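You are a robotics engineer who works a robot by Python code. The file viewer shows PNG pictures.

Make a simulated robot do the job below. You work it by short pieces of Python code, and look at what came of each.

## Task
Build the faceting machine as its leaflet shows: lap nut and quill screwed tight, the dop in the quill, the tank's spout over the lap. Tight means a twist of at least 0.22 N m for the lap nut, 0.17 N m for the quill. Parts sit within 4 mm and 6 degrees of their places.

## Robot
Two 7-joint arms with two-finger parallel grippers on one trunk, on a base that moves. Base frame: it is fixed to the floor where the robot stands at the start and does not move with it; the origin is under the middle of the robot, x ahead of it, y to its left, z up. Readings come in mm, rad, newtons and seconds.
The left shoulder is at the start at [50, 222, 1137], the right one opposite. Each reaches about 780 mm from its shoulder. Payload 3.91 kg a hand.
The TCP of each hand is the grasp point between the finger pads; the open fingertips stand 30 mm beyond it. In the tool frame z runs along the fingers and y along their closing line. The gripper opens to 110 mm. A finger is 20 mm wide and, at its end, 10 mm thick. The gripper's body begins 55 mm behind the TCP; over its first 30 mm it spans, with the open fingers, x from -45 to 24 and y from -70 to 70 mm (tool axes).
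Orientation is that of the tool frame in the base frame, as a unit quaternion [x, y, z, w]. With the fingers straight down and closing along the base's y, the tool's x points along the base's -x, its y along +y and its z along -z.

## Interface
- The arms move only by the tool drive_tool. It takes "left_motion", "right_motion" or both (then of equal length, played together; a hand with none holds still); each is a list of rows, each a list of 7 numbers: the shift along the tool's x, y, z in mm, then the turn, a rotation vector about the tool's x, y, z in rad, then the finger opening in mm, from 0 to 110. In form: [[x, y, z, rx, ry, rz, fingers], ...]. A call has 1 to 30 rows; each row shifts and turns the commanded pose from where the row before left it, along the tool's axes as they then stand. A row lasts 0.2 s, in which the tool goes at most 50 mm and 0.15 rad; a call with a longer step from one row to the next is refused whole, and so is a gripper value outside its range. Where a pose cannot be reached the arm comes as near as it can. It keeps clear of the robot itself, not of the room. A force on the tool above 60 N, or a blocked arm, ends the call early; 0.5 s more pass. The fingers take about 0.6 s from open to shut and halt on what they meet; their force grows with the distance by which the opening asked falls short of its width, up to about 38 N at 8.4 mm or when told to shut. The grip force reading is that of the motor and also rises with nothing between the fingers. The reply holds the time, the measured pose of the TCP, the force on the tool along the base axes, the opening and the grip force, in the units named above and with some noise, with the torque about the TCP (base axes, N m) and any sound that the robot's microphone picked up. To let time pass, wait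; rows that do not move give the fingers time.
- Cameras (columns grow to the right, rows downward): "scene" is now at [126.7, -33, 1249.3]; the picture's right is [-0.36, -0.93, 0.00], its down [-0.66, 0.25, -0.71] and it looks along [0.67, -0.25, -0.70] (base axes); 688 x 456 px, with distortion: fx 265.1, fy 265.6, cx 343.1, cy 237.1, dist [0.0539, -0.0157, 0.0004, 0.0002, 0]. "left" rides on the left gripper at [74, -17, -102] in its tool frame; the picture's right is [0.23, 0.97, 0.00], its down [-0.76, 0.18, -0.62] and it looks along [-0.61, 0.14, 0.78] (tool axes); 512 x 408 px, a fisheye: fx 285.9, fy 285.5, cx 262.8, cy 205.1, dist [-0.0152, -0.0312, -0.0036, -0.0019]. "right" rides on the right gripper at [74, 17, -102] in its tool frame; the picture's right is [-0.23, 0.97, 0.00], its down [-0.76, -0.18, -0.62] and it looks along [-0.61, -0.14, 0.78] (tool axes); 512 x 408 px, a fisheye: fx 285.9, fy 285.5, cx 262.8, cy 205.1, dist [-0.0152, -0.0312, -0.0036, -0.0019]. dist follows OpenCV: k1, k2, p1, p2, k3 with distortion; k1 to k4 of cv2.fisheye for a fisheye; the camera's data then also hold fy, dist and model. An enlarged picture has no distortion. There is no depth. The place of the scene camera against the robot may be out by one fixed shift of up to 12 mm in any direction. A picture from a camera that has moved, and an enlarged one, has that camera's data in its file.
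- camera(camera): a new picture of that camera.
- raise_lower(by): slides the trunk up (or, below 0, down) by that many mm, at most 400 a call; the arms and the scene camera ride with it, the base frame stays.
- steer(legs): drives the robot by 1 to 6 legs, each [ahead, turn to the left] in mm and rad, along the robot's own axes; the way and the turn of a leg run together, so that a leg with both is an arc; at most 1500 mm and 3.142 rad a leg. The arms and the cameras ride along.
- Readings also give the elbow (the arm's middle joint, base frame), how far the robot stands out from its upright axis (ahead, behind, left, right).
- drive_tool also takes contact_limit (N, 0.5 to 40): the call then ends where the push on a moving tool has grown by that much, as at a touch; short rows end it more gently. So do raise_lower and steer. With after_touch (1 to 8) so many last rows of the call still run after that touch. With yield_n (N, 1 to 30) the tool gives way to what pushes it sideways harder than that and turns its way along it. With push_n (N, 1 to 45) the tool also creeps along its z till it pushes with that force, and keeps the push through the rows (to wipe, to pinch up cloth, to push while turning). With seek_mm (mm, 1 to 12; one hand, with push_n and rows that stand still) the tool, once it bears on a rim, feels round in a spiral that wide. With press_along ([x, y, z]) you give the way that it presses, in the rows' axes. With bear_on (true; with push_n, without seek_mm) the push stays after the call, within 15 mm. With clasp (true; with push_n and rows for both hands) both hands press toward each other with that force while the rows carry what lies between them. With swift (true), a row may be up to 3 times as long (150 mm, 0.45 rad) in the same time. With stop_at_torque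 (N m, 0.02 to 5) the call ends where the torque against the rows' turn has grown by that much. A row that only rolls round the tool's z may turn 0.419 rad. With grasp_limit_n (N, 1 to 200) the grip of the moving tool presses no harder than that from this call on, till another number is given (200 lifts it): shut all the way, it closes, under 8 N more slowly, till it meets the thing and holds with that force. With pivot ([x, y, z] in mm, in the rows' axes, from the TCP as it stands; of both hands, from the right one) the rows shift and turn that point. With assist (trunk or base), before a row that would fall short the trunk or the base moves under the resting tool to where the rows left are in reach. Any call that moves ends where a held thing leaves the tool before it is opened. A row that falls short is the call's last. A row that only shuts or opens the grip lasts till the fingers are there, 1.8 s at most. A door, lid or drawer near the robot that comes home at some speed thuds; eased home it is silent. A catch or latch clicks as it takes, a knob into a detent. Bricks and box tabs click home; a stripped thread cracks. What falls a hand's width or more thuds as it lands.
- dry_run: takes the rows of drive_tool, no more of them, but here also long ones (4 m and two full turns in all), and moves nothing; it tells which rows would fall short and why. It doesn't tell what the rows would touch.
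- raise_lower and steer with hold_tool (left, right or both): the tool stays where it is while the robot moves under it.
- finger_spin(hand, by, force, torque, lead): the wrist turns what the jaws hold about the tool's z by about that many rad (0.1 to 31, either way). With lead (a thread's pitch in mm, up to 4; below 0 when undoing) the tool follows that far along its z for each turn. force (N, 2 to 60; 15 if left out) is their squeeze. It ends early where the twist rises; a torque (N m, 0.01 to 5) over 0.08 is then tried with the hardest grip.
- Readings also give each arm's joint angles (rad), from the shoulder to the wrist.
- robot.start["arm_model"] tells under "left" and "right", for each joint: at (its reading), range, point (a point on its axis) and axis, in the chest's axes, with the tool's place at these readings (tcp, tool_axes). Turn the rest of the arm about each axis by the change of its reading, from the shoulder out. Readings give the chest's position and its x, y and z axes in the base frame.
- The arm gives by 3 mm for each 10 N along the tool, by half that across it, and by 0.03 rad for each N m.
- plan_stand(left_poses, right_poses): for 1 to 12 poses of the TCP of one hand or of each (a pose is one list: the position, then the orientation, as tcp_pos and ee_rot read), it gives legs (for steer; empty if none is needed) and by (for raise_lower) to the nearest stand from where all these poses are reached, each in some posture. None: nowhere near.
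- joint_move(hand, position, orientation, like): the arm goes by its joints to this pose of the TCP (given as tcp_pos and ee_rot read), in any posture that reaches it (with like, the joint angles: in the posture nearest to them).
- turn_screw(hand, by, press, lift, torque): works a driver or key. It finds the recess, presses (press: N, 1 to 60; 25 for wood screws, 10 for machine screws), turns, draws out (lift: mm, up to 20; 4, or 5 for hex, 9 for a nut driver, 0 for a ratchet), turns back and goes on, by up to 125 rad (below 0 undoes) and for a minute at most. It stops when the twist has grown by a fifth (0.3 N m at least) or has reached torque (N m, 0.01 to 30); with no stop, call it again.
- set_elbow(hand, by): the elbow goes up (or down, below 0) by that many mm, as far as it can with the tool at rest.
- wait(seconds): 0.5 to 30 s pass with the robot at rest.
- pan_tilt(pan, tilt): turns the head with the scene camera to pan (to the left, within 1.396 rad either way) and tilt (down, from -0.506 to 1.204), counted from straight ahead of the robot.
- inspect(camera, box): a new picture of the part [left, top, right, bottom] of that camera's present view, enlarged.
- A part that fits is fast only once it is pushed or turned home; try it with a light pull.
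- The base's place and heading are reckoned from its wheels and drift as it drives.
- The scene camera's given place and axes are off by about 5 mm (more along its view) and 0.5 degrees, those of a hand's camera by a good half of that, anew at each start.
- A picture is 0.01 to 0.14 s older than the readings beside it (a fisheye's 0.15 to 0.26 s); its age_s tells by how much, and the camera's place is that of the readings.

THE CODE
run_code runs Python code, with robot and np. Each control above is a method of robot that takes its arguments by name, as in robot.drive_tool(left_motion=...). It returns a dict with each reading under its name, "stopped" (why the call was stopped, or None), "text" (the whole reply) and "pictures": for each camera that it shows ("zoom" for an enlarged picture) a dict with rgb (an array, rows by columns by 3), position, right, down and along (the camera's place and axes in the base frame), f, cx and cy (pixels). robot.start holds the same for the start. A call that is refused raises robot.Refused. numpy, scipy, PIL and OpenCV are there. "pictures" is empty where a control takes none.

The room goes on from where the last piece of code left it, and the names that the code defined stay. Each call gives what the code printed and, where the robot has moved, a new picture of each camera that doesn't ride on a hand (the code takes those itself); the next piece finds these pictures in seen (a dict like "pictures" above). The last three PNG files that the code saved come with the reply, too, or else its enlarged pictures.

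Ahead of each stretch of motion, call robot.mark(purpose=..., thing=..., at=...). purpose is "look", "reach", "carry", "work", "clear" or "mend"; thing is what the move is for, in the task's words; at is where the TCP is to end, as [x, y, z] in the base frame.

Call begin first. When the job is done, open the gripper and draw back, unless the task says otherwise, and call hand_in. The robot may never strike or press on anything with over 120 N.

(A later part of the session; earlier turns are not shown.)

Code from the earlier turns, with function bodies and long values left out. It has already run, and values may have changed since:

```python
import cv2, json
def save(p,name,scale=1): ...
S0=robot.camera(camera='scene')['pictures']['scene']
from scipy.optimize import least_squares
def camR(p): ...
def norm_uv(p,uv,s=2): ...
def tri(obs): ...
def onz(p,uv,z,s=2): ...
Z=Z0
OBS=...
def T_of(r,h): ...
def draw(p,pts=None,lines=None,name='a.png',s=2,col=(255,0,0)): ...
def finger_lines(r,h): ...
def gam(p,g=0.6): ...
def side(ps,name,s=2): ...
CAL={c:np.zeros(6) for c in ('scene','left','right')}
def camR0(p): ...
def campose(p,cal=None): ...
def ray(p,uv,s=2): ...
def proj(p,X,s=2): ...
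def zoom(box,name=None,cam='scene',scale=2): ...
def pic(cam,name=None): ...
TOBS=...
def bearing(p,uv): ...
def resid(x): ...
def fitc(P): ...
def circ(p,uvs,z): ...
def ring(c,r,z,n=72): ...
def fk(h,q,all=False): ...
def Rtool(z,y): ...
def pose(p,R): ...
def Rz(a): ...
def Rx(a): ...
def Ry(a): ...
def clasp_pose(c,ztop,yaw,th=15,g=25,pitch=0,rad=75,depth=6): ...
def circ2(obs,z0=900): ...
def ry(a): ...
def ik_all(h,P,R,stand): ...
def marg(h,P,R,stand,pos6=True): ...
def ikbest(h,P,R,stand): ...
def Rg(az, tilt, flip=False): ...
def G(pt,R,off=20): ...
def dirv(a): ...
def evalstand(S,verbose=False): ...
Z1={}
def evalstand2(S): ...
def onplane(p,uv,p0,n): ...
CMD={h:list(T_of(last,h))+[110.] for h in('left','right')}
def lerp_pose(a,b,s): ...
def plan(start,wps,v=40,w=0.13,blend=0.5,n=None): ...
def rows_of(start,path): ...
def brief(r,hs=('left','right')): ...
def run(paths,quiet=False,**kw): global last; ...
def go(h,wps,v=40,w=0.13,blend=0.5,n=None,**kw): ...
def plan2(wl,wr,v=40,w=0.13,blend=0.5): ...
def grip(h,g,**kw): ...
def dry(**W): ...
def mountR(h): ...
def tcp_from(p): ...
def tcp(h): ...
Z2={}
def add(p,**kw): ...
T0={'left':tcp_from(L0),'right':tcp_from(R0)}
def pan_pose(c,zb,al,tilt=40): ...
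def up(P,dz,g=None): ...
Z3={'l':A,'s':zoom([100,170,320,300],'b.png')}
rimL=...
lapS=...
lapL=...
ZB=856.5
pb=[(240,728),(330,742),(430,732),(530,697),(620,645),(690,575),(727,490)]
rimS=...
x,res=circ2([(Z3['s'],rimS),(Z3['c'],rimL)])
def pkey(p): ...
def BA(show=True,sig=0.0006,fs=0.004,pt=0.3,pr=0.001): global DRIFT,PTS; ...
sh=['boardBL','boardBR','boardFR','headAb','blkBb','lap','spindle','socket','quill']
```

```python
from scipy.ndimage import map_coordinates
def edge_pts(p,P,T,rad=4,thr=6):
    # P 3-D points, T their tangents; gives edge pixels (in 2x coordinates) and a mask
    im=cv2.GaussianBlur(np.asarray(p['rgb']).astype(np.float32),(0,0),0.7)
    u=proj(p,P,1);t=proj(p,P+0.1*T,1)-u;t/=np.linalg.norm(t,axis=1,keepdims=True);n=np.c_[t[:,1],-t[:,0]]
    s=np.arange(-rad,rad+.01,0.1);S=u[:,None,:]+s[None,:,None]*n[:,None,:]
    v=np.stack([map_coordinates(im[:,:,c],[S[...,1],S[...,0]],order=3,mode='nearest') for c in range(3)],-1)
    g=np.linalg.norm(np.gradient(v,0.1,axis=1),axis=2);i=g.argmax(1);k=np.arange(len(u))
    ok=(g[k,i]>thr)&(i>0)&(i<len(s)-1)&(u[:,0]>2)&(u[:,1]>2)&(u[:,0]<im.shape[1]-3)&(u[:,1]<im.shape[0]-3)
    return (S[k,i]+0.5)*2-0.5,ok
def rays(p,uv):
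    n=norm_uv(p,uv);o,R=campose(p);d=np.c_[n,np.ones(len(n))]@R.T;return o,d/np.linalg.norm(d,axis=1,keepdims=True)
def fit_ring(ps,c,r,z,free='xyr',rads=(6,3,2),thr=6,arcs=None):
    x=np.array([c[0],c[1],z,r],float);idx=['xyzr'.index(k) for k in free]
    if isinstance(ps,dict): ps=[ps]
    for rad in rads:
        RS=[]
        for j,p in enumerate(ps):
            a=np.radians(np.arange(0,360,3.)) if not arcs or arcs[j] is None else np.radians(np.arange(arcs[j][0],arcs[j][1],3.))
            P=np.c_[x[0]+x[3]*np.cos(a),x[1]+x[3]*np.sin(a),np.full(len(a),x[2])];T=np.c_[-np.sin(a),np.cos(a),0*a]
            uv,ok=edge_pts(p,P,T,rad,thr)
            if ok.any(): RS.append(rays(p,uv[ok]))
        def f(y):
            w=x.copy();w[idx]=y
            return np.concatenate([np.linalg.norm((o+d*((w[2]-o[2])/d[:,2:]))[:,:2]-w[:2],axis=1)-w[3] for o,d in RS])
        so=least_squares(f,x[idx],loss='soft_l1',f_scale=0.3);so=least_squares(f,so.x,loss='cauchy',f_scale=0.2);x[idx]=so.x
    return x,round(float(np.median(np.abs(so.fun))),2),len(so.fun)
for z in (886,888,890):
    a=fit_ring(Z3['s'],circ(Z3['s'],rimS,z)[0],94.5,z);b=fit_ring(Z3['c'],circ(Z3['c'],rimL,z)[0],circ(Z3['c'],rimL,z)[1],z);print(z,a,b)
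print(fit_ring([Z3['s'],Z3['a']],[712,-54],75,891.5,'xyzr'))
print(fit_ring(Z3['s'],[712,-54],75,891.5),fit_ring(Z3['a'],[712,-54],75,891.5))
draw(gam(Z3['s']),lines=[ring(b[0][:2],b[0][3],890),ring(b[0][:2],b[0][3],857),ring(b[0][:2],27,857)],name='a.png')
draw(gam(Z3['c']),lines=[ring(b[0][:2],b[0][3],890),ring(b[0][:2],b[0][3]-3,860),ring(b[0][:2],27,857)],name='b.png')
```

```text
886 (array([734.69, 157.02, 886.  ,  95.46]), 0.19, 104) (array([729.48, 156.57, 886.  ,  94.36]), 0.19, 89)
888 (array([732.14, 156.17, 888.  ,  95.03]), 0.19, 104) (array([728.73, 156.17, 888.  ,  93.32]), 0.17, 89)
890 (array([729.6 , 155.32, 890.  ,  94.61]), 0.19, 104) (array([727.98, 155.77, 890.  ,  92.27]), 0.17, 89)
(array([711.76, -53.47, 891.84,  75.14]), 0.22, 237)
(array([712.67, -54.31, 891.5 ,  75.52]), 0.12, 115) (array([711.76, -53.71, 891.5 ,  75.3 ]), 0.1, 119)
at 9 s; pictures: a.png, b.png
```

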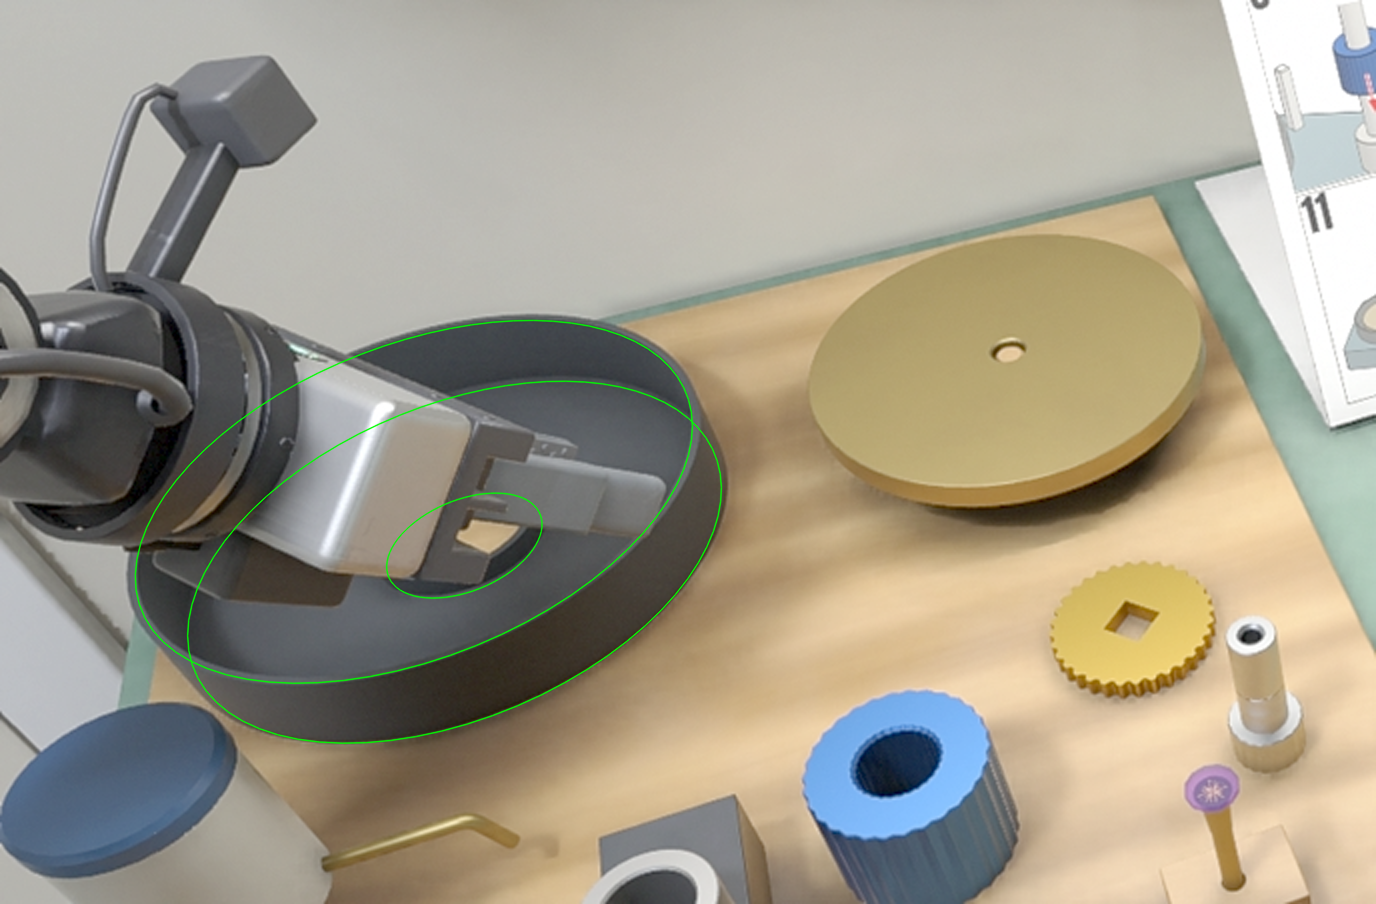

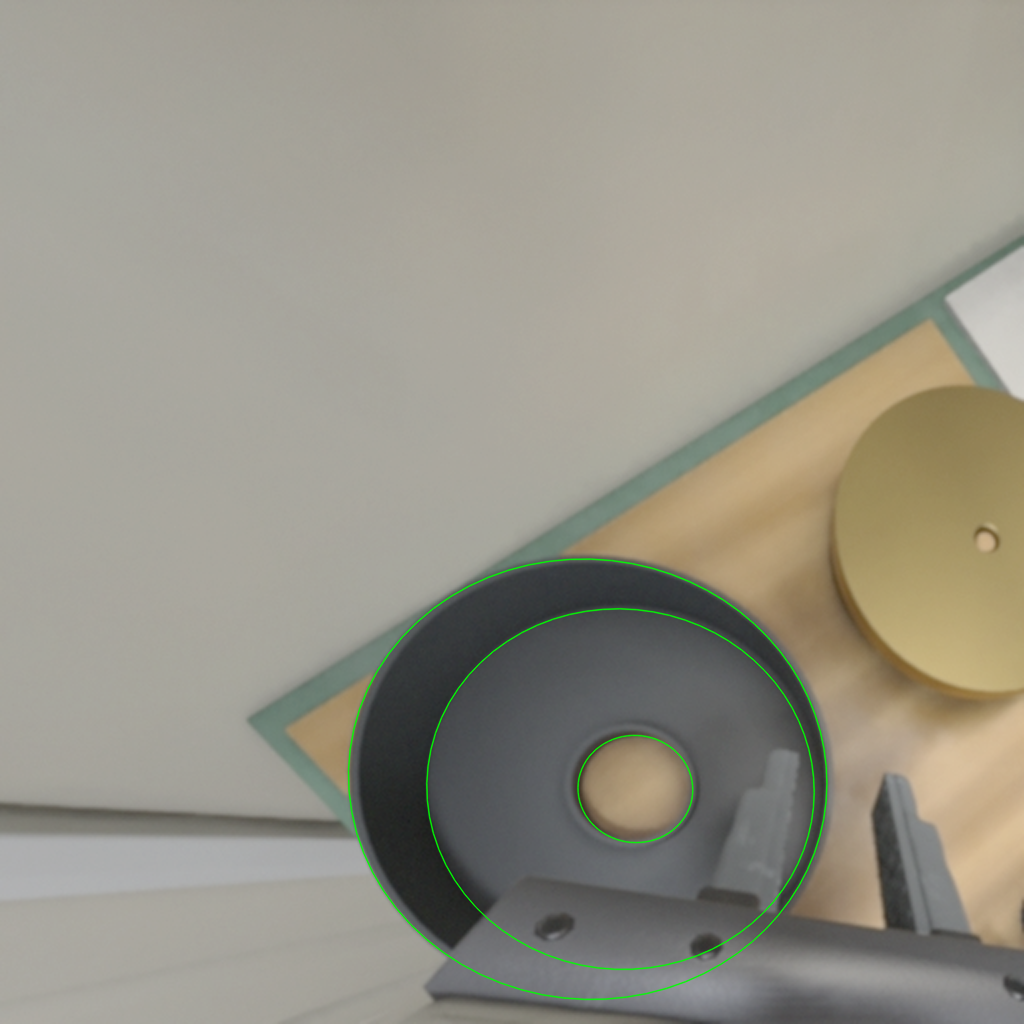

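```python
PANC=np.array([729.2,154.8]);ZB=857
PG=pan_pose(PANC,ZB+0.5,220)
robot.mark(purpose='reach',thing='splash pan',at=list(map(float,PG[0])))
r=go('left',[up(PG,0,18)],v=20)
print(tcp('left')[0]-CMD['left'][0])
if not r['stopped']: r=grip('left',0)
print(tcp('left')[0]-CMD['left'][0])
Z4={'l':pic('left','a.png'),'s':zoom([100,170,320,300],'b.png')}
```

```text
left tcp [651.4 102.4 896.1] err [-0.64  0.79  1.28] rot err [-0.03  0.15  0.09] F [0.2, -0.1, 1.0] M [0.03, -0.01, -0.02] gap 16.9 0.1 q [1.196, 0.579, -1.538, 1.164, -1.566, 0.616, -0.346] elb [347.6, 351.4, 1124.6]
t 10.7 left joints allow a turn about the tool's z of: [2.618, -3.316] | chest position: [33.1, -1.0, 1220.2] | stops so far: 1
[-0.31  0.7   1.79]
left tcp [651.3 102.4 896.3] err [-0.74  0.79  1.48] rot err [0.03 0.28 0.12] F [-0.8, 0.0, 1.0] M [0.03, 0.01, 0.03] gap 3.4 37.7 q [1.196, 0.579, -1.539, 1.164, -1.567, 0.616, -0.342] elb [347.6, 351.4, 1124.6]
t 11.3 left_mean force: [-0.36, 0.1, 0.22] | right_mean force: [-0.24, 0.38, 0.15] | left joints allow a turn about the tool's z of: [2.618, -3.316] | chest position: [33.0, -1.0, 1220.2] | stops so far: 1
[-0.36  0.62  1.99]
at 11 s; pictures: scene, a.png, b.png
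```

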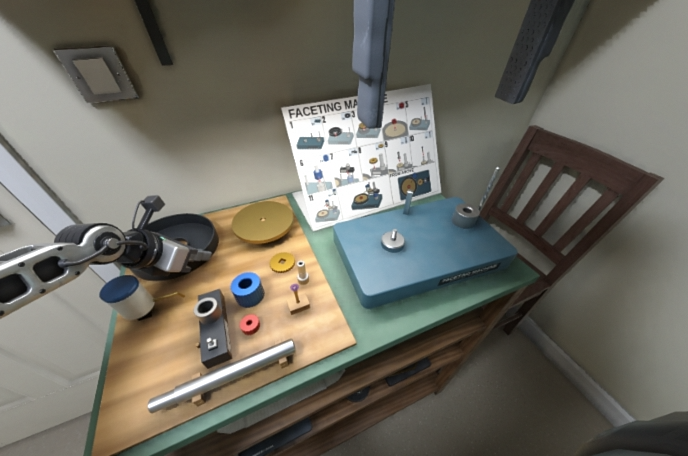

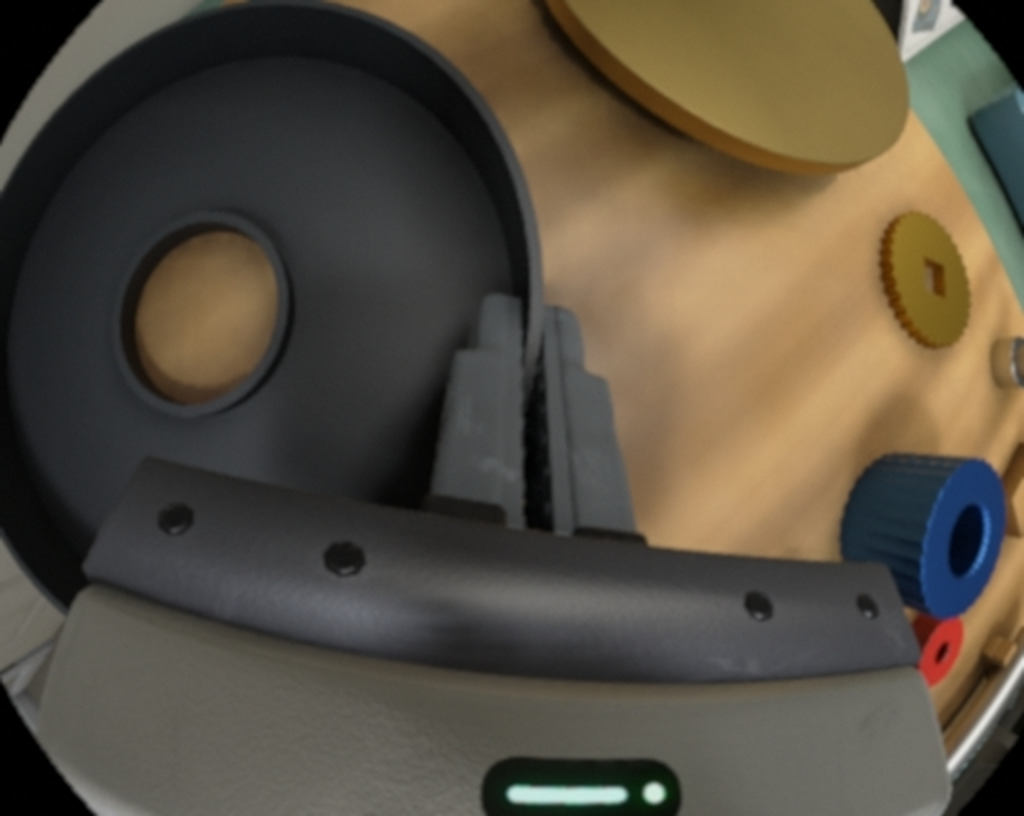

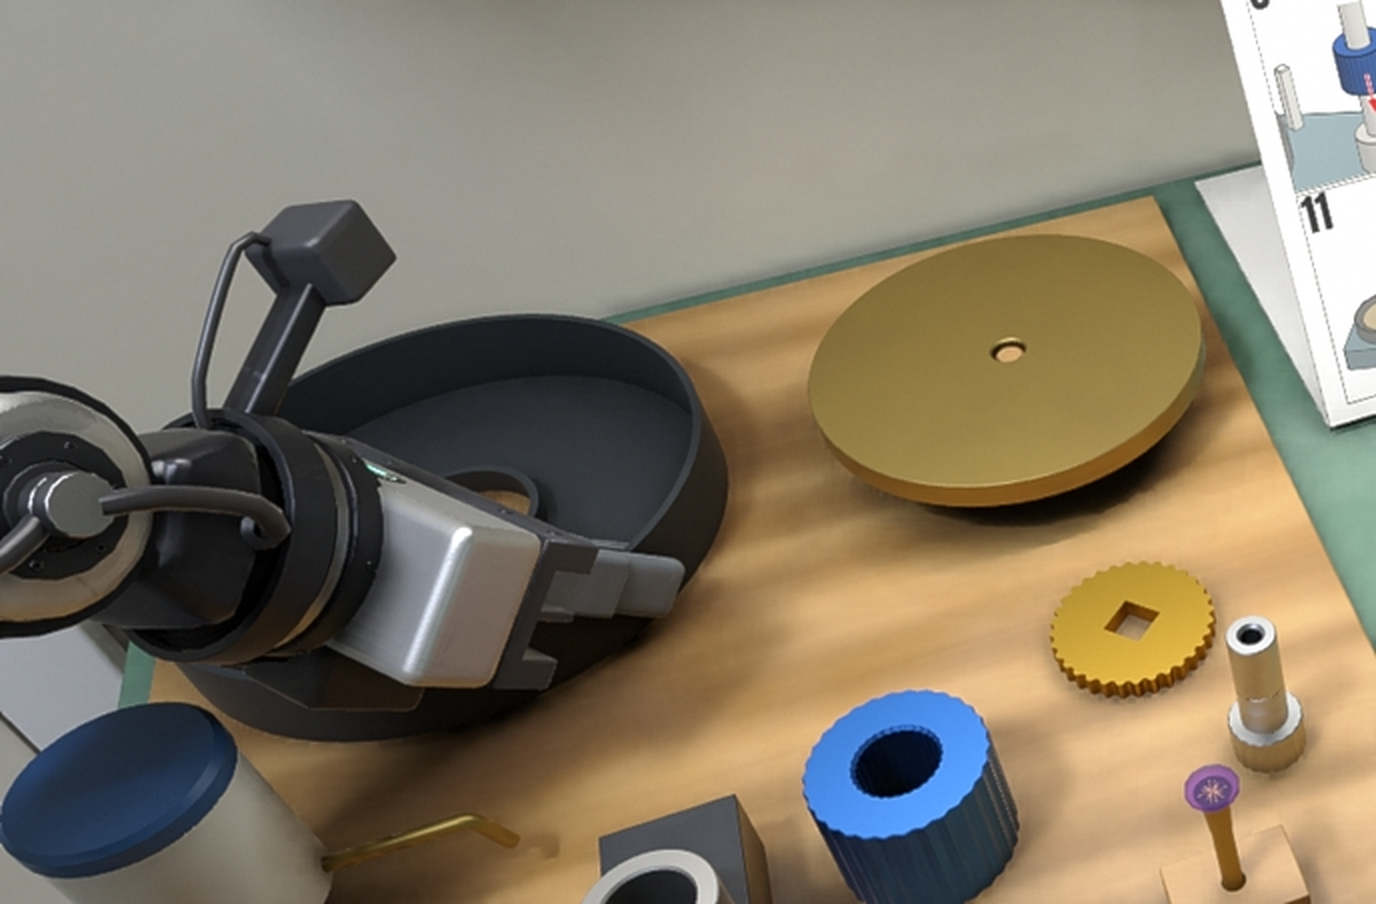

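```python
print('leaflet TL',onplane(S0,(292*2,60*2),[0,-165,0],[0,1,0]),'TR',onplane(S0,(452*2,45*2),[0,-600,0],[0,1,0]))
SP=np.array([493.3,-301.6])
W=[pan_pose(PANC,975,220),pan_pose([590,-20],990,195),pan_pose(SP,985,165),pan_pose(SP,938,165)]
print(dry(left=W))
robot.mark(purpose='carry',thing='splash pan',at=list(map(float,pan_pose(SP,905,165)[0])))
r=go('left',W,v=38,blend=0.6)
Z5={'l':pic('left','a.png'),'s':zoom([320,175,480,300],'b.png'),'r':zoom([160,110,300,230],'c.png',cam='right')}
print(tcp('left')[0]-CMD['left'][0])
```

```text
leaflet TL [ 808.95 -165.   1112.73] TR [ 835.79 -600.   1105.91]
every row is in reach
left tcp [ 405.5 -268.   974.4] err [ 0.03  0.9  -0.92] rot err [ 0.25  0.12 -0.01] F [0.9, 0.0, -1.5] M [0.05, 0.13, 0.0] gap 3.4 37.8 q [1.295, -0.187, -1.566, 1.145, -1.48, 0.897, -0.574] elb [368.7, 127.5, 1143.4]
t 15.3 left joints allow a turn about the tool's z of: [2.443, -3.665] | chest position: [33.2, -1.2, 1220.6] | stops so far: 1
[-0.87  0.42  0.44]
at 15 s; pictures: scene, a.png, b.png, c.png
```

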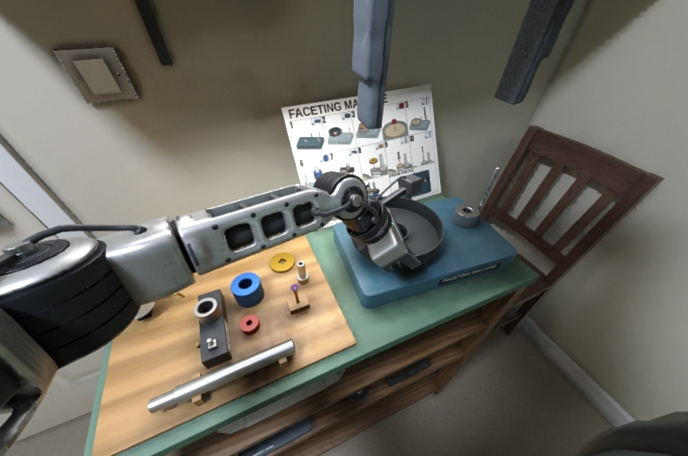

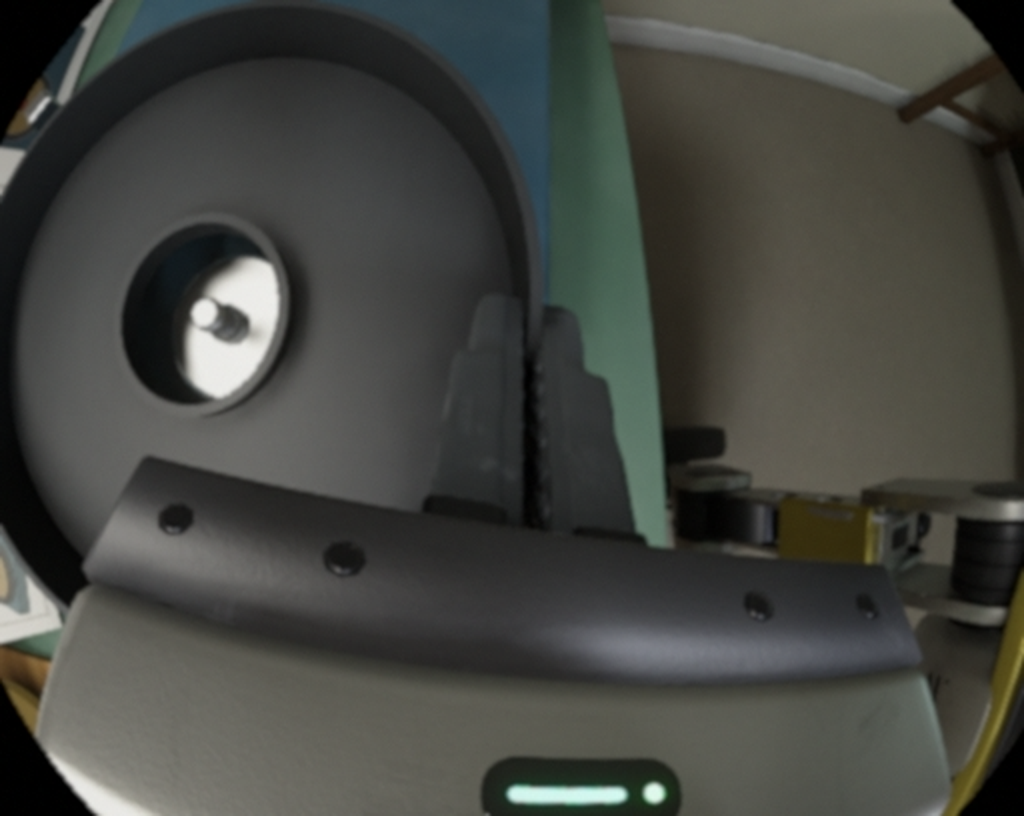

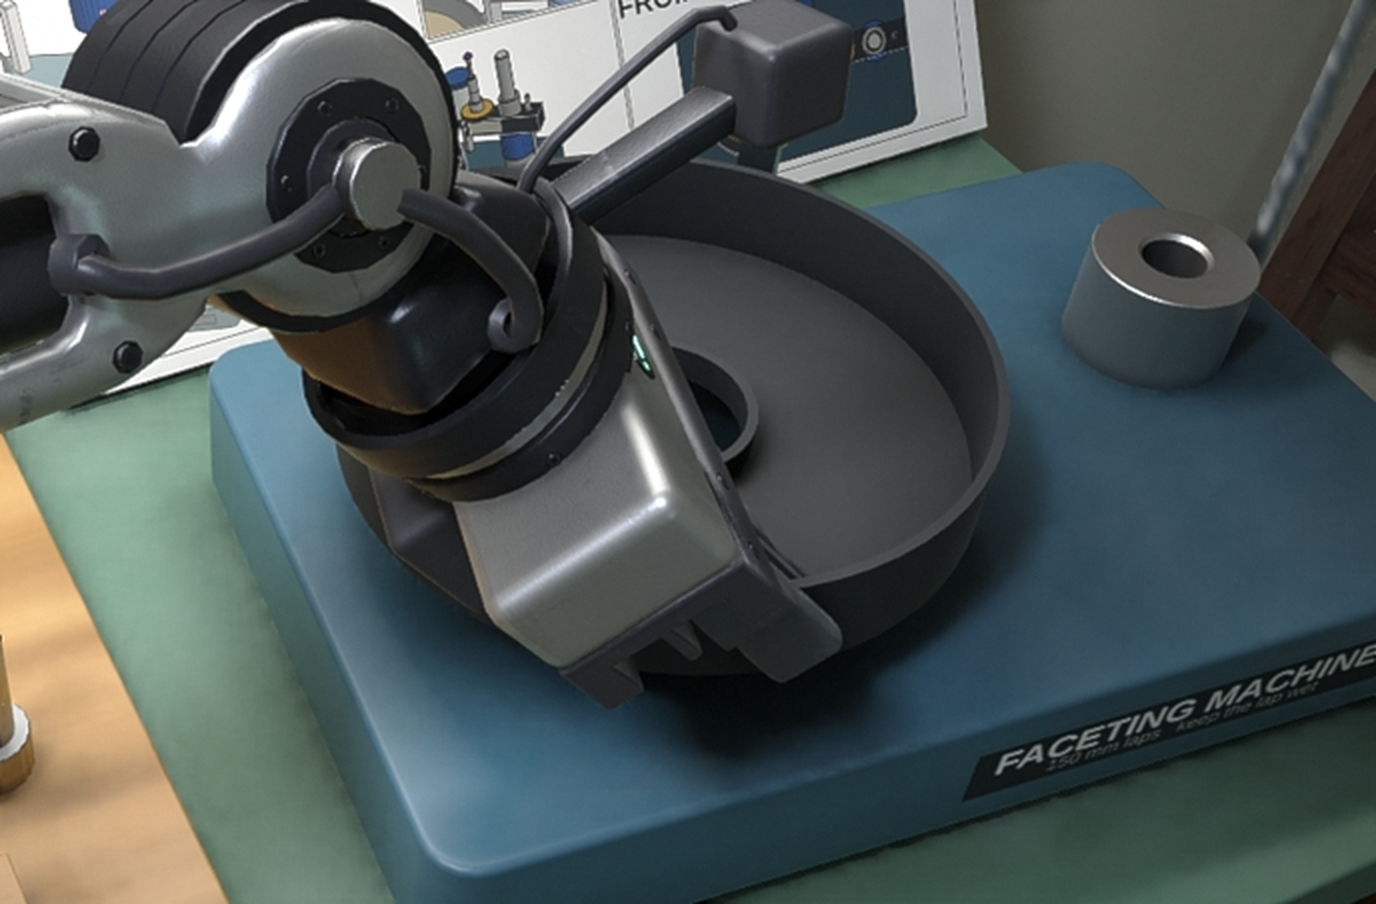

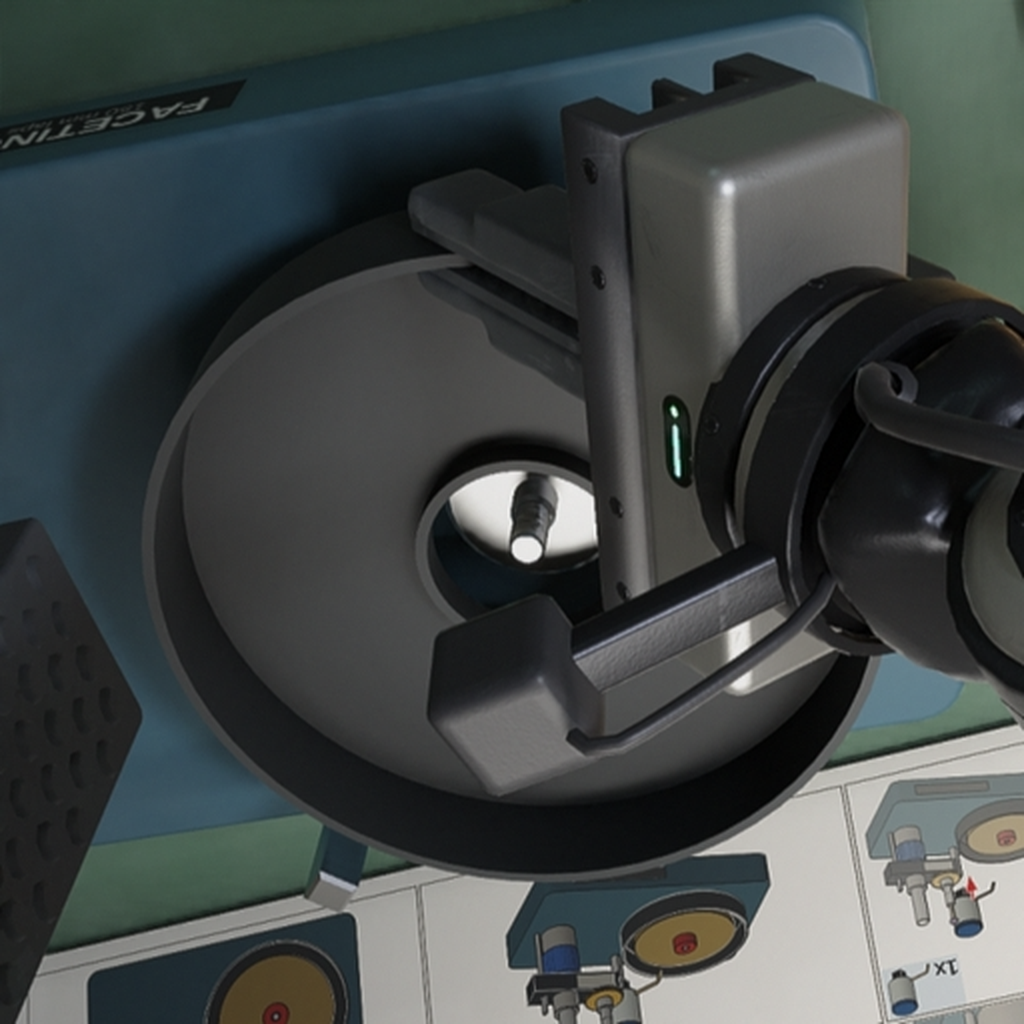

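```python
Z5['z']=zoom([50,95,160,215],cam='left');save(gam(Z5['z']),'a.png',2)
Z5['z2']=zoom([210,155,255,200],cam='right');save(gam(Z5['z2']),'b.png',2)
tip=tri([(Z5['l'],(203,313)),(Z5['r'],(526,548))]);print(tip)
print('tip',fit_ring([Z5['z'],Z5['z2']],tip[0],3.8,tip[0][2],'xyzr'))
x,res=circ2([(Z5['l'],[(121,320),(140,262),(205,223),(260,246),(281,300),(265,365),(200,405),(145,383)]),(Z5['r'],[(429,545),(445,502),(480,478),(525,471),(575,481),(440,585),(460,612)])],945);print('ring',x,res)
print(fit_ring([gam(Z5['z']),gam(Z5['z2'])],x,x[3],x[2],'xyzr',thr=3))
```

```text
(array([ 483.91, -298.31,  960.67]), array([0.9, 0.9]))
tip (array([ 482.92, -296.48,  964.16,    3.91]), 0.03, 137)
ring [ 486.46 -299.53  959.55   24.79] 0.73
(array([ 486.36, -299.85,  960.59,   24.43]), 0.05, 171)
at 15 s; pictures: a.png, b.png
```

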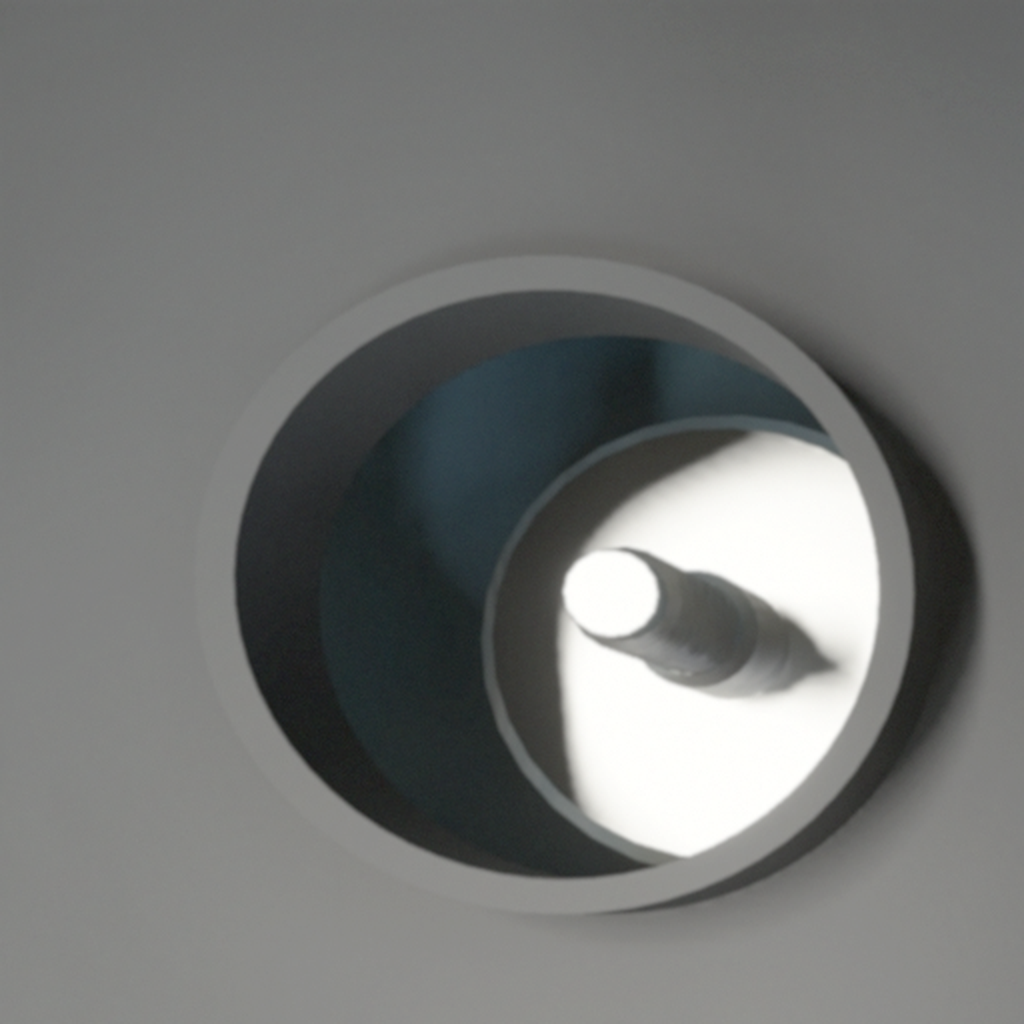

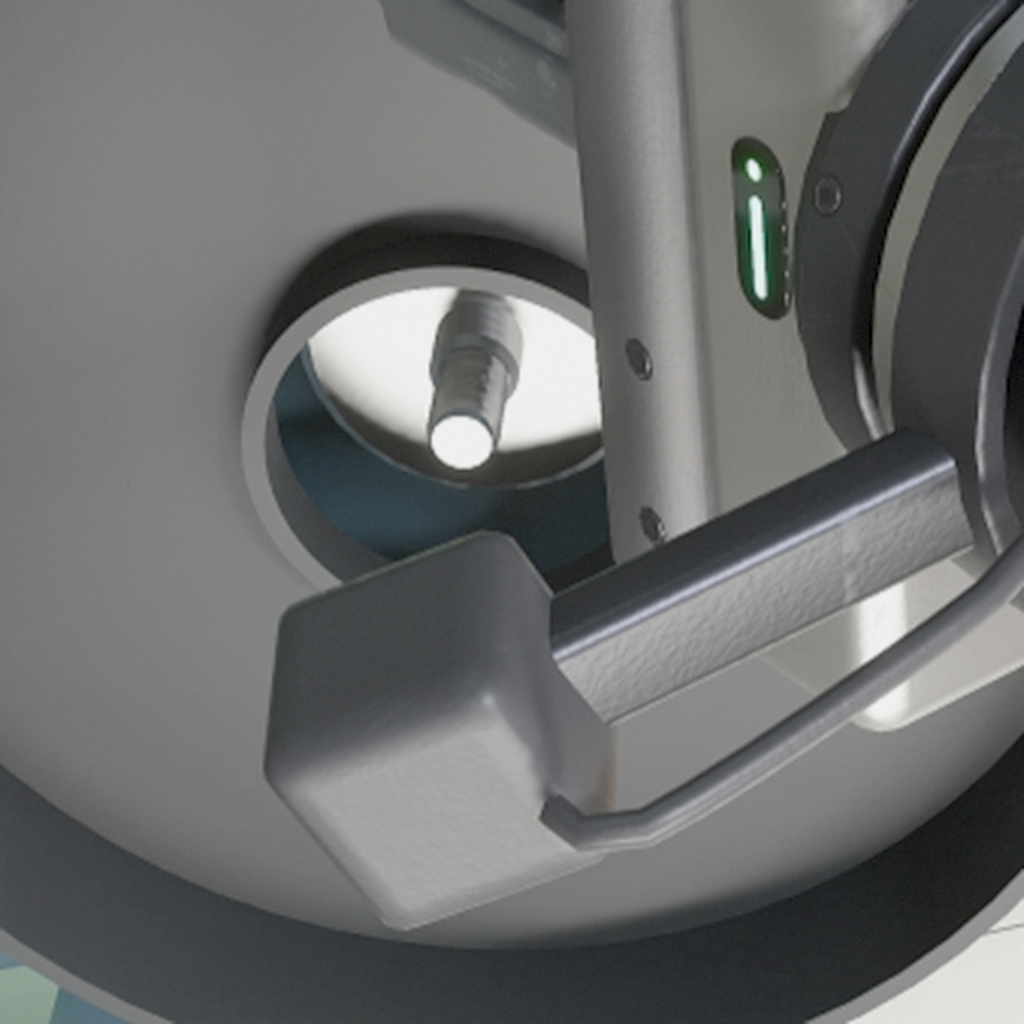

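```python
g=gam(Z5['z'])
def fr(p,uvs,z,**kw):
    c,r_,_=circ(p,uvs,z); return fit_ring(p,c,r_,z,**kw)
rin=[(235,580),(340,355),(560,289),(780,370),(880,580),(790,800),(560,879),(330,790)]
for z in (944,946,948): print('ring',fr(g,rin,z,thr=3))
for z in (934,936,938): print('ring bottom',circ(g,[(320,600),(360,470),(450,380),(620,336),(740,358),(350,740),(450,845)],z))
for z in (945,947,949): print('tip',onz(g,(611,594),z),onz(Z5['z2'],(462,441),z),onz(Z2['b'],(269,654),z))
for z in (917,919,921): print('platen',circ(g,[(481,640),(520,520),(610,442),(730,414),(820,430),(520,770),(600,840),(670,864)],z))
rimR=[(460,253),(340,275),(230,355),(160,460),(141,560),(180,680),(290,800),(430,866),(560,883),(700,858),(810,780),(878,660)]
for z in (966,968,970): print('rim',fr(gam(Z5['r']),rimR,z))
```

```text
ring (array([ 493.73, -303.84,  944.  ,   27.33]), 0.04, 118)
ring (array([ 492.84, -303.36,  946.  ,   26.98]), 0.04, 118)
ring (array([ 491.95, -302.88,  948.  ,   26.63]), 0.03, 118)
ring bottom (array([ 492.28, -302.64]), np.float64(28.08), 0.11)
ring bottom (array([ 491.47, -302.2 ]), np.float64(27.74), 0.1)
ring bottom (array([ 490.65, -301.77]), np.float64(27.4), 0.1)
tip [ 489.6  -302.44  945.  ] [ 493.29 -302.17  945.  ] [ 494.77 -302.62  945.  ]
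tip [ 488.76 -301.98  947.  ] [ 492.2  -301.56  947.  ] [ 493.07 -301.24  947.  ]
tip [ 487.92 -301.51  949.  ] [ 491.1  -300.95  949.  ] [ 491.37 -299.86  949.  ]
platen (array([ 489.16, -302.71]), np.float64(25.54), 0.19)
platen (array([ 488.45, -302.32]), np.float64(25.27), 0.19)
platen (array([ 487.74, -301.92]), np.float64(24.99), 0.19)
rim (array([ 495.22, -303.41,  966.  ,   94.67]), 0.2, 77)
rim (array([ 494.05, -302.78,  968.  ,   94.23]), 0.22, 79)
rim (array([ 492.9 , -302.11,  970.  ,   93.77]), 0.19, 77)
at 15 s; pictures: none, as the robot has not moved
```

```python
print(Z5['z']['position'],Z5['z']['age_s'],Z5['l']['position'],Z5['l']['age_s'],Z5['z']['along'])
r=robot.wait(seconds=0.5);brief(r,['left'])
Z5['z3']=zoom([50,95,160,215],cam='left');g=gam(Z5['z3']);print(g['position'],g['along'])
Z5['z4']=zoom([210,155,255,200],cam='right');g2=gam(Z5['z4']);print(g2['position'],Z5['z2']['position'])
print('ring',fr(g,rin,947,thr=3),'tip',fit_ring(g,[488.8,-302],4,947))
print('ring',fit_ring(g2,[493.8,-304],26.5,947,thr=3),'tip',fit_ring(g2,[492.2,-301.5],4,947))
draw(g,lines=[ring([492.4,-303.1],26.8,947),ring([488.8,-302],4,947)],name='a.png');draw(g2,lines=[ring([495.8,-302.7],26.8,947),ring([492.2,-301.5],4,947)],name='b.png')
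```

```text
[ 424.1 -264.8 1101.4] 0.223 [ 424.1 -264.8 1101.4] 0.223 [-0.15  0.   -0.99]
left tcp [ 405.2 -268.   974.8] err [-0.27  0.9  -0.52] rot err [ 0.25  0.12 -0.01] F [0.3, -0.5, -2.2] M [0.04, 0.11, 0.02] gap 3.4 38.1 q [1.297, -0.187, -1.566, 1.147, -1.48, 0.897, -0.572] elb [368.7, 127.5, 1143.4]
t 15.8 left_mean force: [0.08, -0.29, -1.62] | right_mean force: [-0.17, -0.29, 0.13] | chest position: [33.2, -1.1, 1220.6] | stops so far: 1
[ 423.9 -264.8 1101.8] [-0.15  0.   -0.99]
[ 246.2 -164.3 1394.8] [ 246.1 -164.3 1394.8]
ring (array([ 492.25, -303.16,  947.  ,   26.86]), 0.04, 118) tip (array([ 489.45, -302.19,  947.  ,    4.03]), 0.1, 38)
ring (array([ 493.76, -303.36,  947.  ,   27.13]), 0.17, 40) tip (array([ 492.45, -301.69,  947.  ,    4.1 ]), 0.03, 120)
at 16 s; pictures: scene, a.png, b.png
```

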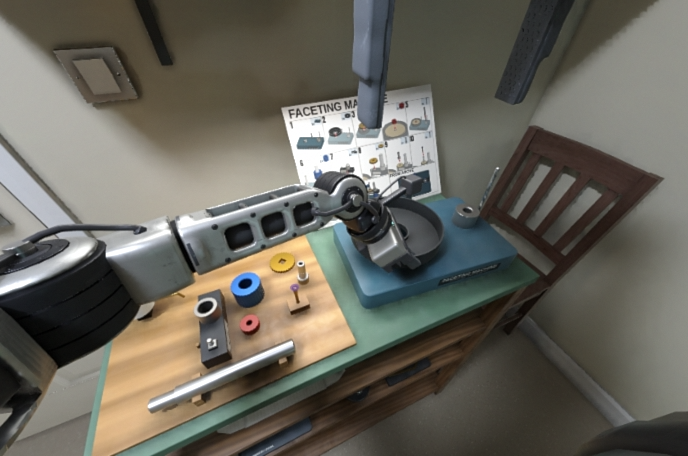

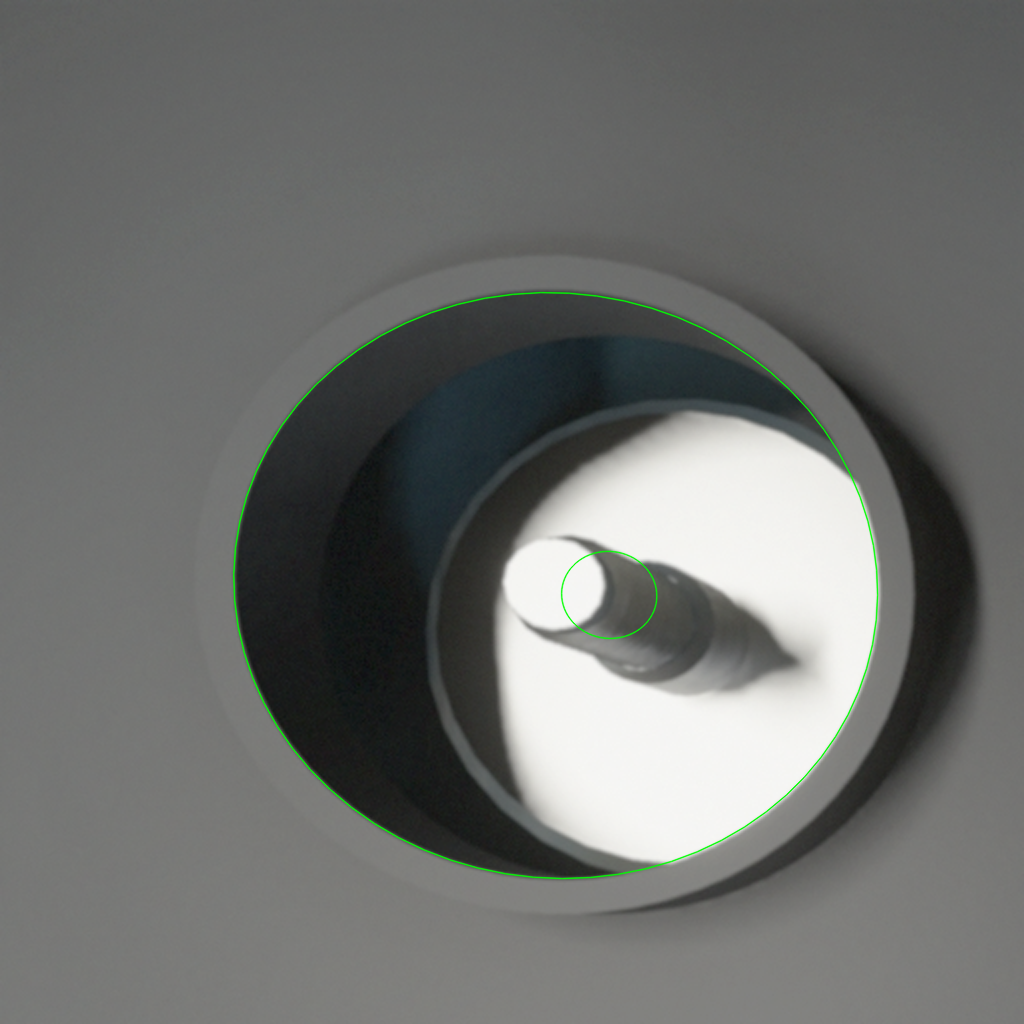

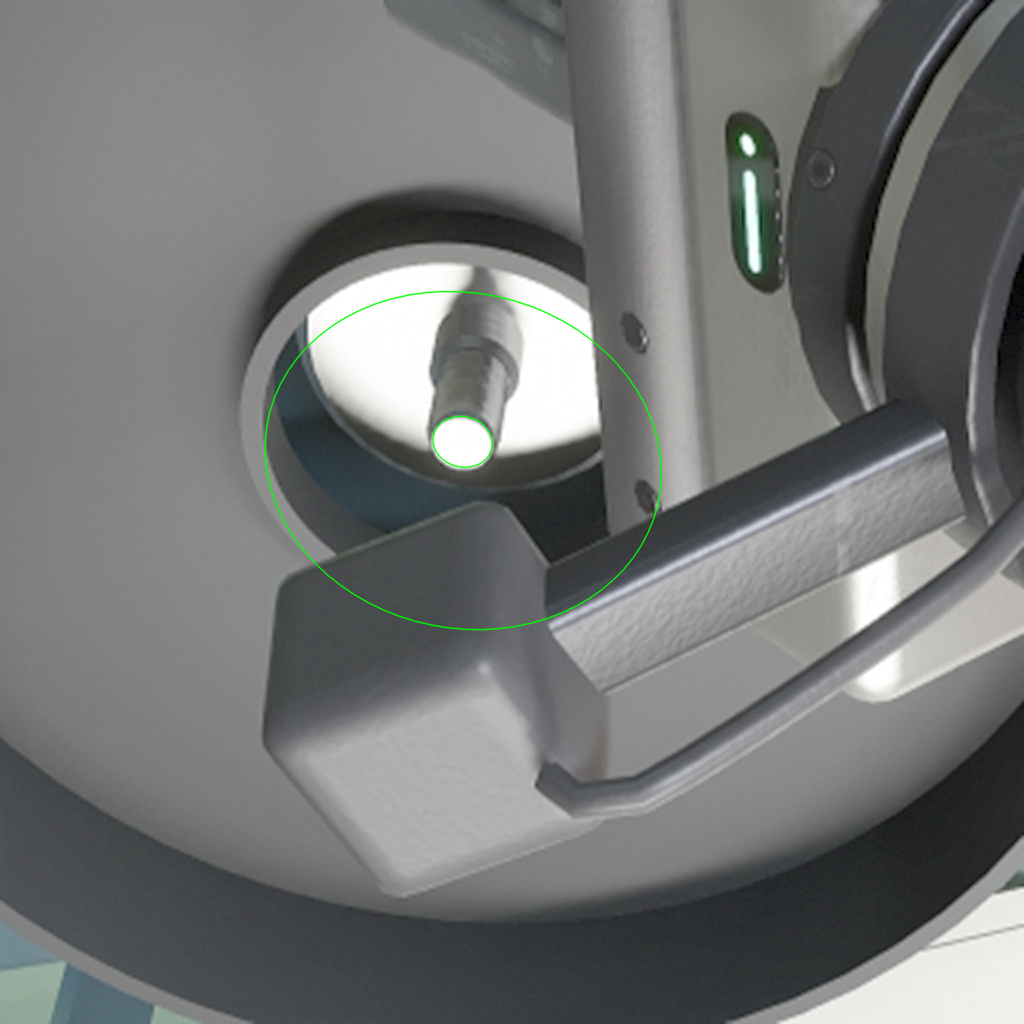

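```python
import inspect as _i
LAG={pkey(Z3['a']):(3,0.004),pkey(Z1['a']):(1,0.001),pkey(Z2['a']):(1,0.002),pkey(Z2['c']):(1,0.002)}
def BA(show=True,sig=0.0006,fs=1e-6,pt=0.25,pr=0.0007):
    global PTS,DRIFT
    cams=('scene','left','right')
    names=[k for k in OBS if len(OBS[k])>1];X0=np.array([tri(OBS[k])[0] for k in names])
    keys=[];kp=[]
    for k in names:
        for p,u in OBS[k]:
            if pkey(p) not in keys: keys.append(pkey(p));kp.append(p)
    SG=np.array([np.repeat(LAG.get(k,(pt,pr)),3) for k in keys])
    oi=np.array([i for i,k in enumerate(names) for o in OBS[k]]);ok=np.array([keys.index(pkey(p)) for k in names for p,u in OBS[k]])
    on=np.array([norm_uv(p,u)[0] for k in names for p,u in OBS[k]]);osig=np.array([np.hypot(sig*0.5,0.45/p['f']) for k in names for p,u in OBS[k]])
    kc=np.array([cams.index(p['cam']) for p in kp]);nk=len(keys)
    tk=np.array([keys.index(pkey(t[0])) for t in TOBS]);tn=np.array([norm_uv(t[0],t[1])[0] for t in TOBS])
    def un(n,s):
        b=np.c_[n*(1+s[:,None]),np.ones(len(n))];return b/np.linalg.norm(b,axis=1,keepdims=True)
    def resid(x):
        cal=x[:18].reshape(3,6)
        w,g,zt,xs,y1,y2,zs=x[18:25]; f=x[25:28]; dr=x[28:31];Rd=Rz(dr[2])
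        E=x[31:31+6*nk].reshape(-1,6);X=x[31+6*nk:].reshape(-1,3);O=[];Rr=[]
        for j,p in enumerate(kp):
            o,R=campose(p,{p['cam']:cal[kc[j]]+E[j]})
            if p.get('old'): o=Rd@o+[dr[0],dr[1],0];R=Rd@R
            O.append(o);Rr.append(R)
        O=np.array(O);Rr=np.array(Rr)
        d=np.einsum('nij,ni->nj',Rr[ok],X[oi]-O[ok]);n=np.linalg.norm(d,axis=1,keepdims=True)
        r1=(d/n-un(on,f[kc[ok]]))/np.hypot(osig[:,None],0.12/n)
        Q=np.array([T0[h][0]+T0[h][1]@{'pad':[sx*w,sy*g,zt],'s1':[xs,sy*y1,zs],'s2':[xs,sy*y2,zs]}[kind] for _,_,h,kind,sx,sy in TOBS])@Rd.T+[dr[0],dr[1],0]
        d=np.einsum('nij,ni->nj',Rr[tk],Q-O[tk]);n=np.linalg.norm(d,axis=1,keepdims=True)
        r2=(d/n-un(tn,f[kc[tk]]))/0.002
        return np.r_[r1.ravel(),r2.ravel(),x[0:3]/8,x[3:6]/0.007,x[6:9]/[2,2,3],x[9:12]/0.005,x[12:15]/[2,2,3],x[15:18]/0.005,(w-10)/0.5,(g-55.3)/0.5,(zt-30)/0.3,f/fs,dr/[3,3,0.5],(E/SG).ravel()]
    x0=np.r_[CAL['scene'],CAL['left'],CAL['right'],10,55.9,30,24,25,46,-64,np.zeros(6+6*nk),X0.ravel()]
    sol=least_squares(resid,x0,x_scale='jac'); x=sol.x
    sd=np.sqrt(np.diag(np.linalg.inv(sol.jac.T@sol.jac)));o=31+6*nk
    print('cost',round(sol.cost,1),len(sol.fun),'drift',x[28:31],x[18:25],'f%',x[25:28]*100)
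    for i,c in enumerate(cams):
        CAL[c]=x[6*i:6*i+6].copy(); print(c,x[6*i:6*i+3],np.degrees(x[6*i+3:6*i+6]),sd[6*i:6*i+3],np.degrees(sd[6*i+3:6*i+6]))
    PTS={k:x[o+3*i:o+3+3*i] for i,k in enumerate(names)};DRIFT=x[28:31]
    if show:
        for j,k in enumerate(keys):
            if np.abs(x[31+6*j:34+6*j]).max()>0.25: print(j,k[0],np.array(k[1:]),x[31+6*j:34+6*j],np.degrees(x[34+6*j:37+6*j]))
        e=np.linalg.norm(sol.fun[:3*len(oi)].reshape(-1,3),axis=1)
        print([(names[oi[i]],keys[ok[i]][0],int(ok[i]),round(float(e[i]),1)) for i in np.argsort(-e)[:5]])
        for i,k in enumerate(names):
            if show is True or k in show: print(k,PTS[k],sd[o+3*i:o+3+3*i])
add(Z5['z3'],spindle=(554,584));add(Z5['z4'],spindle=(462,441))
BA()
zt=PTS['spindle'][2]
a=fr(g,rin,947,thr=3);b=fit_ring(g,onz(g,(554,584),zt),4,zt);print(a,b)
for z in (919,921,923): print('platen',circ(g,[(426,630),(460,510),(560,425),(690,398),(790,420),(460,755),(540,830),(625,870)],z))
for z in (936,938): print('ring bottom',circ(g,[(320,600),(360,470),(450,380),(620,336),(740,358),(350,740),(450,845)],z))
```

```text
cost 76.6 600 drift [-0.75 -0.24 -0.18] [  9.75  55.66  29.69  23.    25.3   46.13 -64.07] f% [-0. -0.  0.]
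scene [-8.08 -2.04 -3.38] [-0.04 -0.08  0.11] [0.5  0.55 0.45] [0.09 0.07 0.06]
left [-0.35 -1.64  1.55] [0.16 0.41 0.06] [0.32 0.36 0.51] [0.09 0.08 0.07]
right [-1.5   0.47  4.85] [0.23 0.17 0.05] [0.29 0.38 0.5 ] [0.07 0.06 0.06]
1 left [ 262.3   42.7 1197. ] [ 0.06 -0.3   0.04] [0.02 0.02 0.01]
2 scene [ 157.6  -40.8 1332.9] [ 0.75  0.28 -0.36] [-0.03 -0.    0.04]
4 right [ 246.1 -164.2 1394.8] [-0.06 -0.06  1.35] [ 0.02 -0.04 -0.01]
5 scene [ 127.   -33.  1332.9] [-0.24  0.03  0.3 ] [ 0.01 -0.02  0.02]
6 left [ 660.   121.1 1068. ] [ 1.78 -0.97 -4.52] [ 0.06 -0.13  0.05]
8 left [ 423.9 -264.8 1101.8] [-0.08  0.28  0.  ] [-0.02 -0.   -0.01]
[('boardBR', 'right', 4, 2.0), ('blkB', 'right', 4, 2.0), ('gearC', 'scene', 0, 1.9), ('gearA', 'scene', 0, 1.9), ('stud', 'right', 3, 1.8)]
nut [452.31  27.9  875.88] [1.11 0.53 1.67]
gearA [589.73 -65.91 867.62] [0.84 0.5  1.17]
gearB [579.23 -75.83 867.8 ] [0.82 0.5  1.16]
gearC [569.03 -65.33 867.9 ] [0.81 0.49 1.16]
gearD [579.69 -55.52 867.64] [0.84 0.5  1.17]
quill [513.95 -95.28 917.07] [0.7  0.45 1.02]
blkA [470.97 -47.25 875.01] [0.66 0.47 1.07]
blkB [444.07 -47.05 874.85] [0.62 0.47 1.06]
blkC [443.15 -86.65 876.02] [0.79 0.47 1.3 ]
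blkBb [443.81 -47.   859.78] [0.72 0.48 1.21]
stud [427.05  87.14 910.12] [0.91 0.63 1.34]
headA [407.12  67.69 888.19] [0.82 0.58 1.35]
headAb [406.98  67.77 859.46] [0.84 0.61 1.48]
headB [406.04 106.54 890.55] [1.06 0.72 1.75]
headC [541.28  66.76 889.42] [1.82 0.67 2.02]
headD [543.88 106.85 887.31] [2.14 0.88 2.33]
sleeve [488.54  86.8  916.59] [1.56 0.7  1.85]
spindle [ 492.84 -301.66  948.58] [0.65 0.53 1.18]
postL [ 572.74 -381.31  905.98] [1.48 1.17 1.78]
postR [ 563.11 -388.87  907.07] [1.45 1.2  1.77]
posttop [ 570.36 -387.65  975.64] [1.47 1.18 1.52]
tank [560.25 205.36 951.75] [2.07 1.44 1.74]
collar [520.95  16.75 904.55] [0.75 0.52 1.05]
socket [ 487.61 -495.96  942.4 ] [2.19 2.88 2.42]
rod [ 483.61 -527.95 1046.43] [2.15 3.02 1.79]
lap [711.97 -55.37 894.37] [1.18 0.61 1.31]
gem [460.07 -66.98 921.38] [0.63 0.45 1.  ]
boardFR [ 342.82 -141.15  858.28] [0.73 0.65 1.27]
dophole [457.27 -66.88 875.51] [0.65 0.48 1.1 ]
boardBR [ 838.78 -143.09  859.18] [1.87 0.78 1.77]
boardBL [837.95 252.48 863.19] [3.3  1.83 2.67]
tableBL [858.43 267.18 854.37] [3.72 2.03 2.92]
sheet [ 849.98 -166.05  853.53] [2.01 0.87 1.84]
(array([ 492.36, -302.43,  947.  ,   26.83]), 0.03, 118) (array([ 492.69, -302.16,  948.58,    4.15]), 0.02, 120)
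platen (array([ 492.94, -302.64]), np.float64(26.14), 0.13)
platen (array([ 492.18, -302.24]), np.float64(25.85), 0.13)
platen (array([ 491.42, -301.84]), np.float64(25.56), 0.12)
ring bottom (array([ 491.45, -301.46]), np.float64(27.77), 0.1)
ring bottom (array([ 490.63, -301.04]), np.float64(27.43), 0.1)
at 16 s; pictures: none, as the robot has not moved
```

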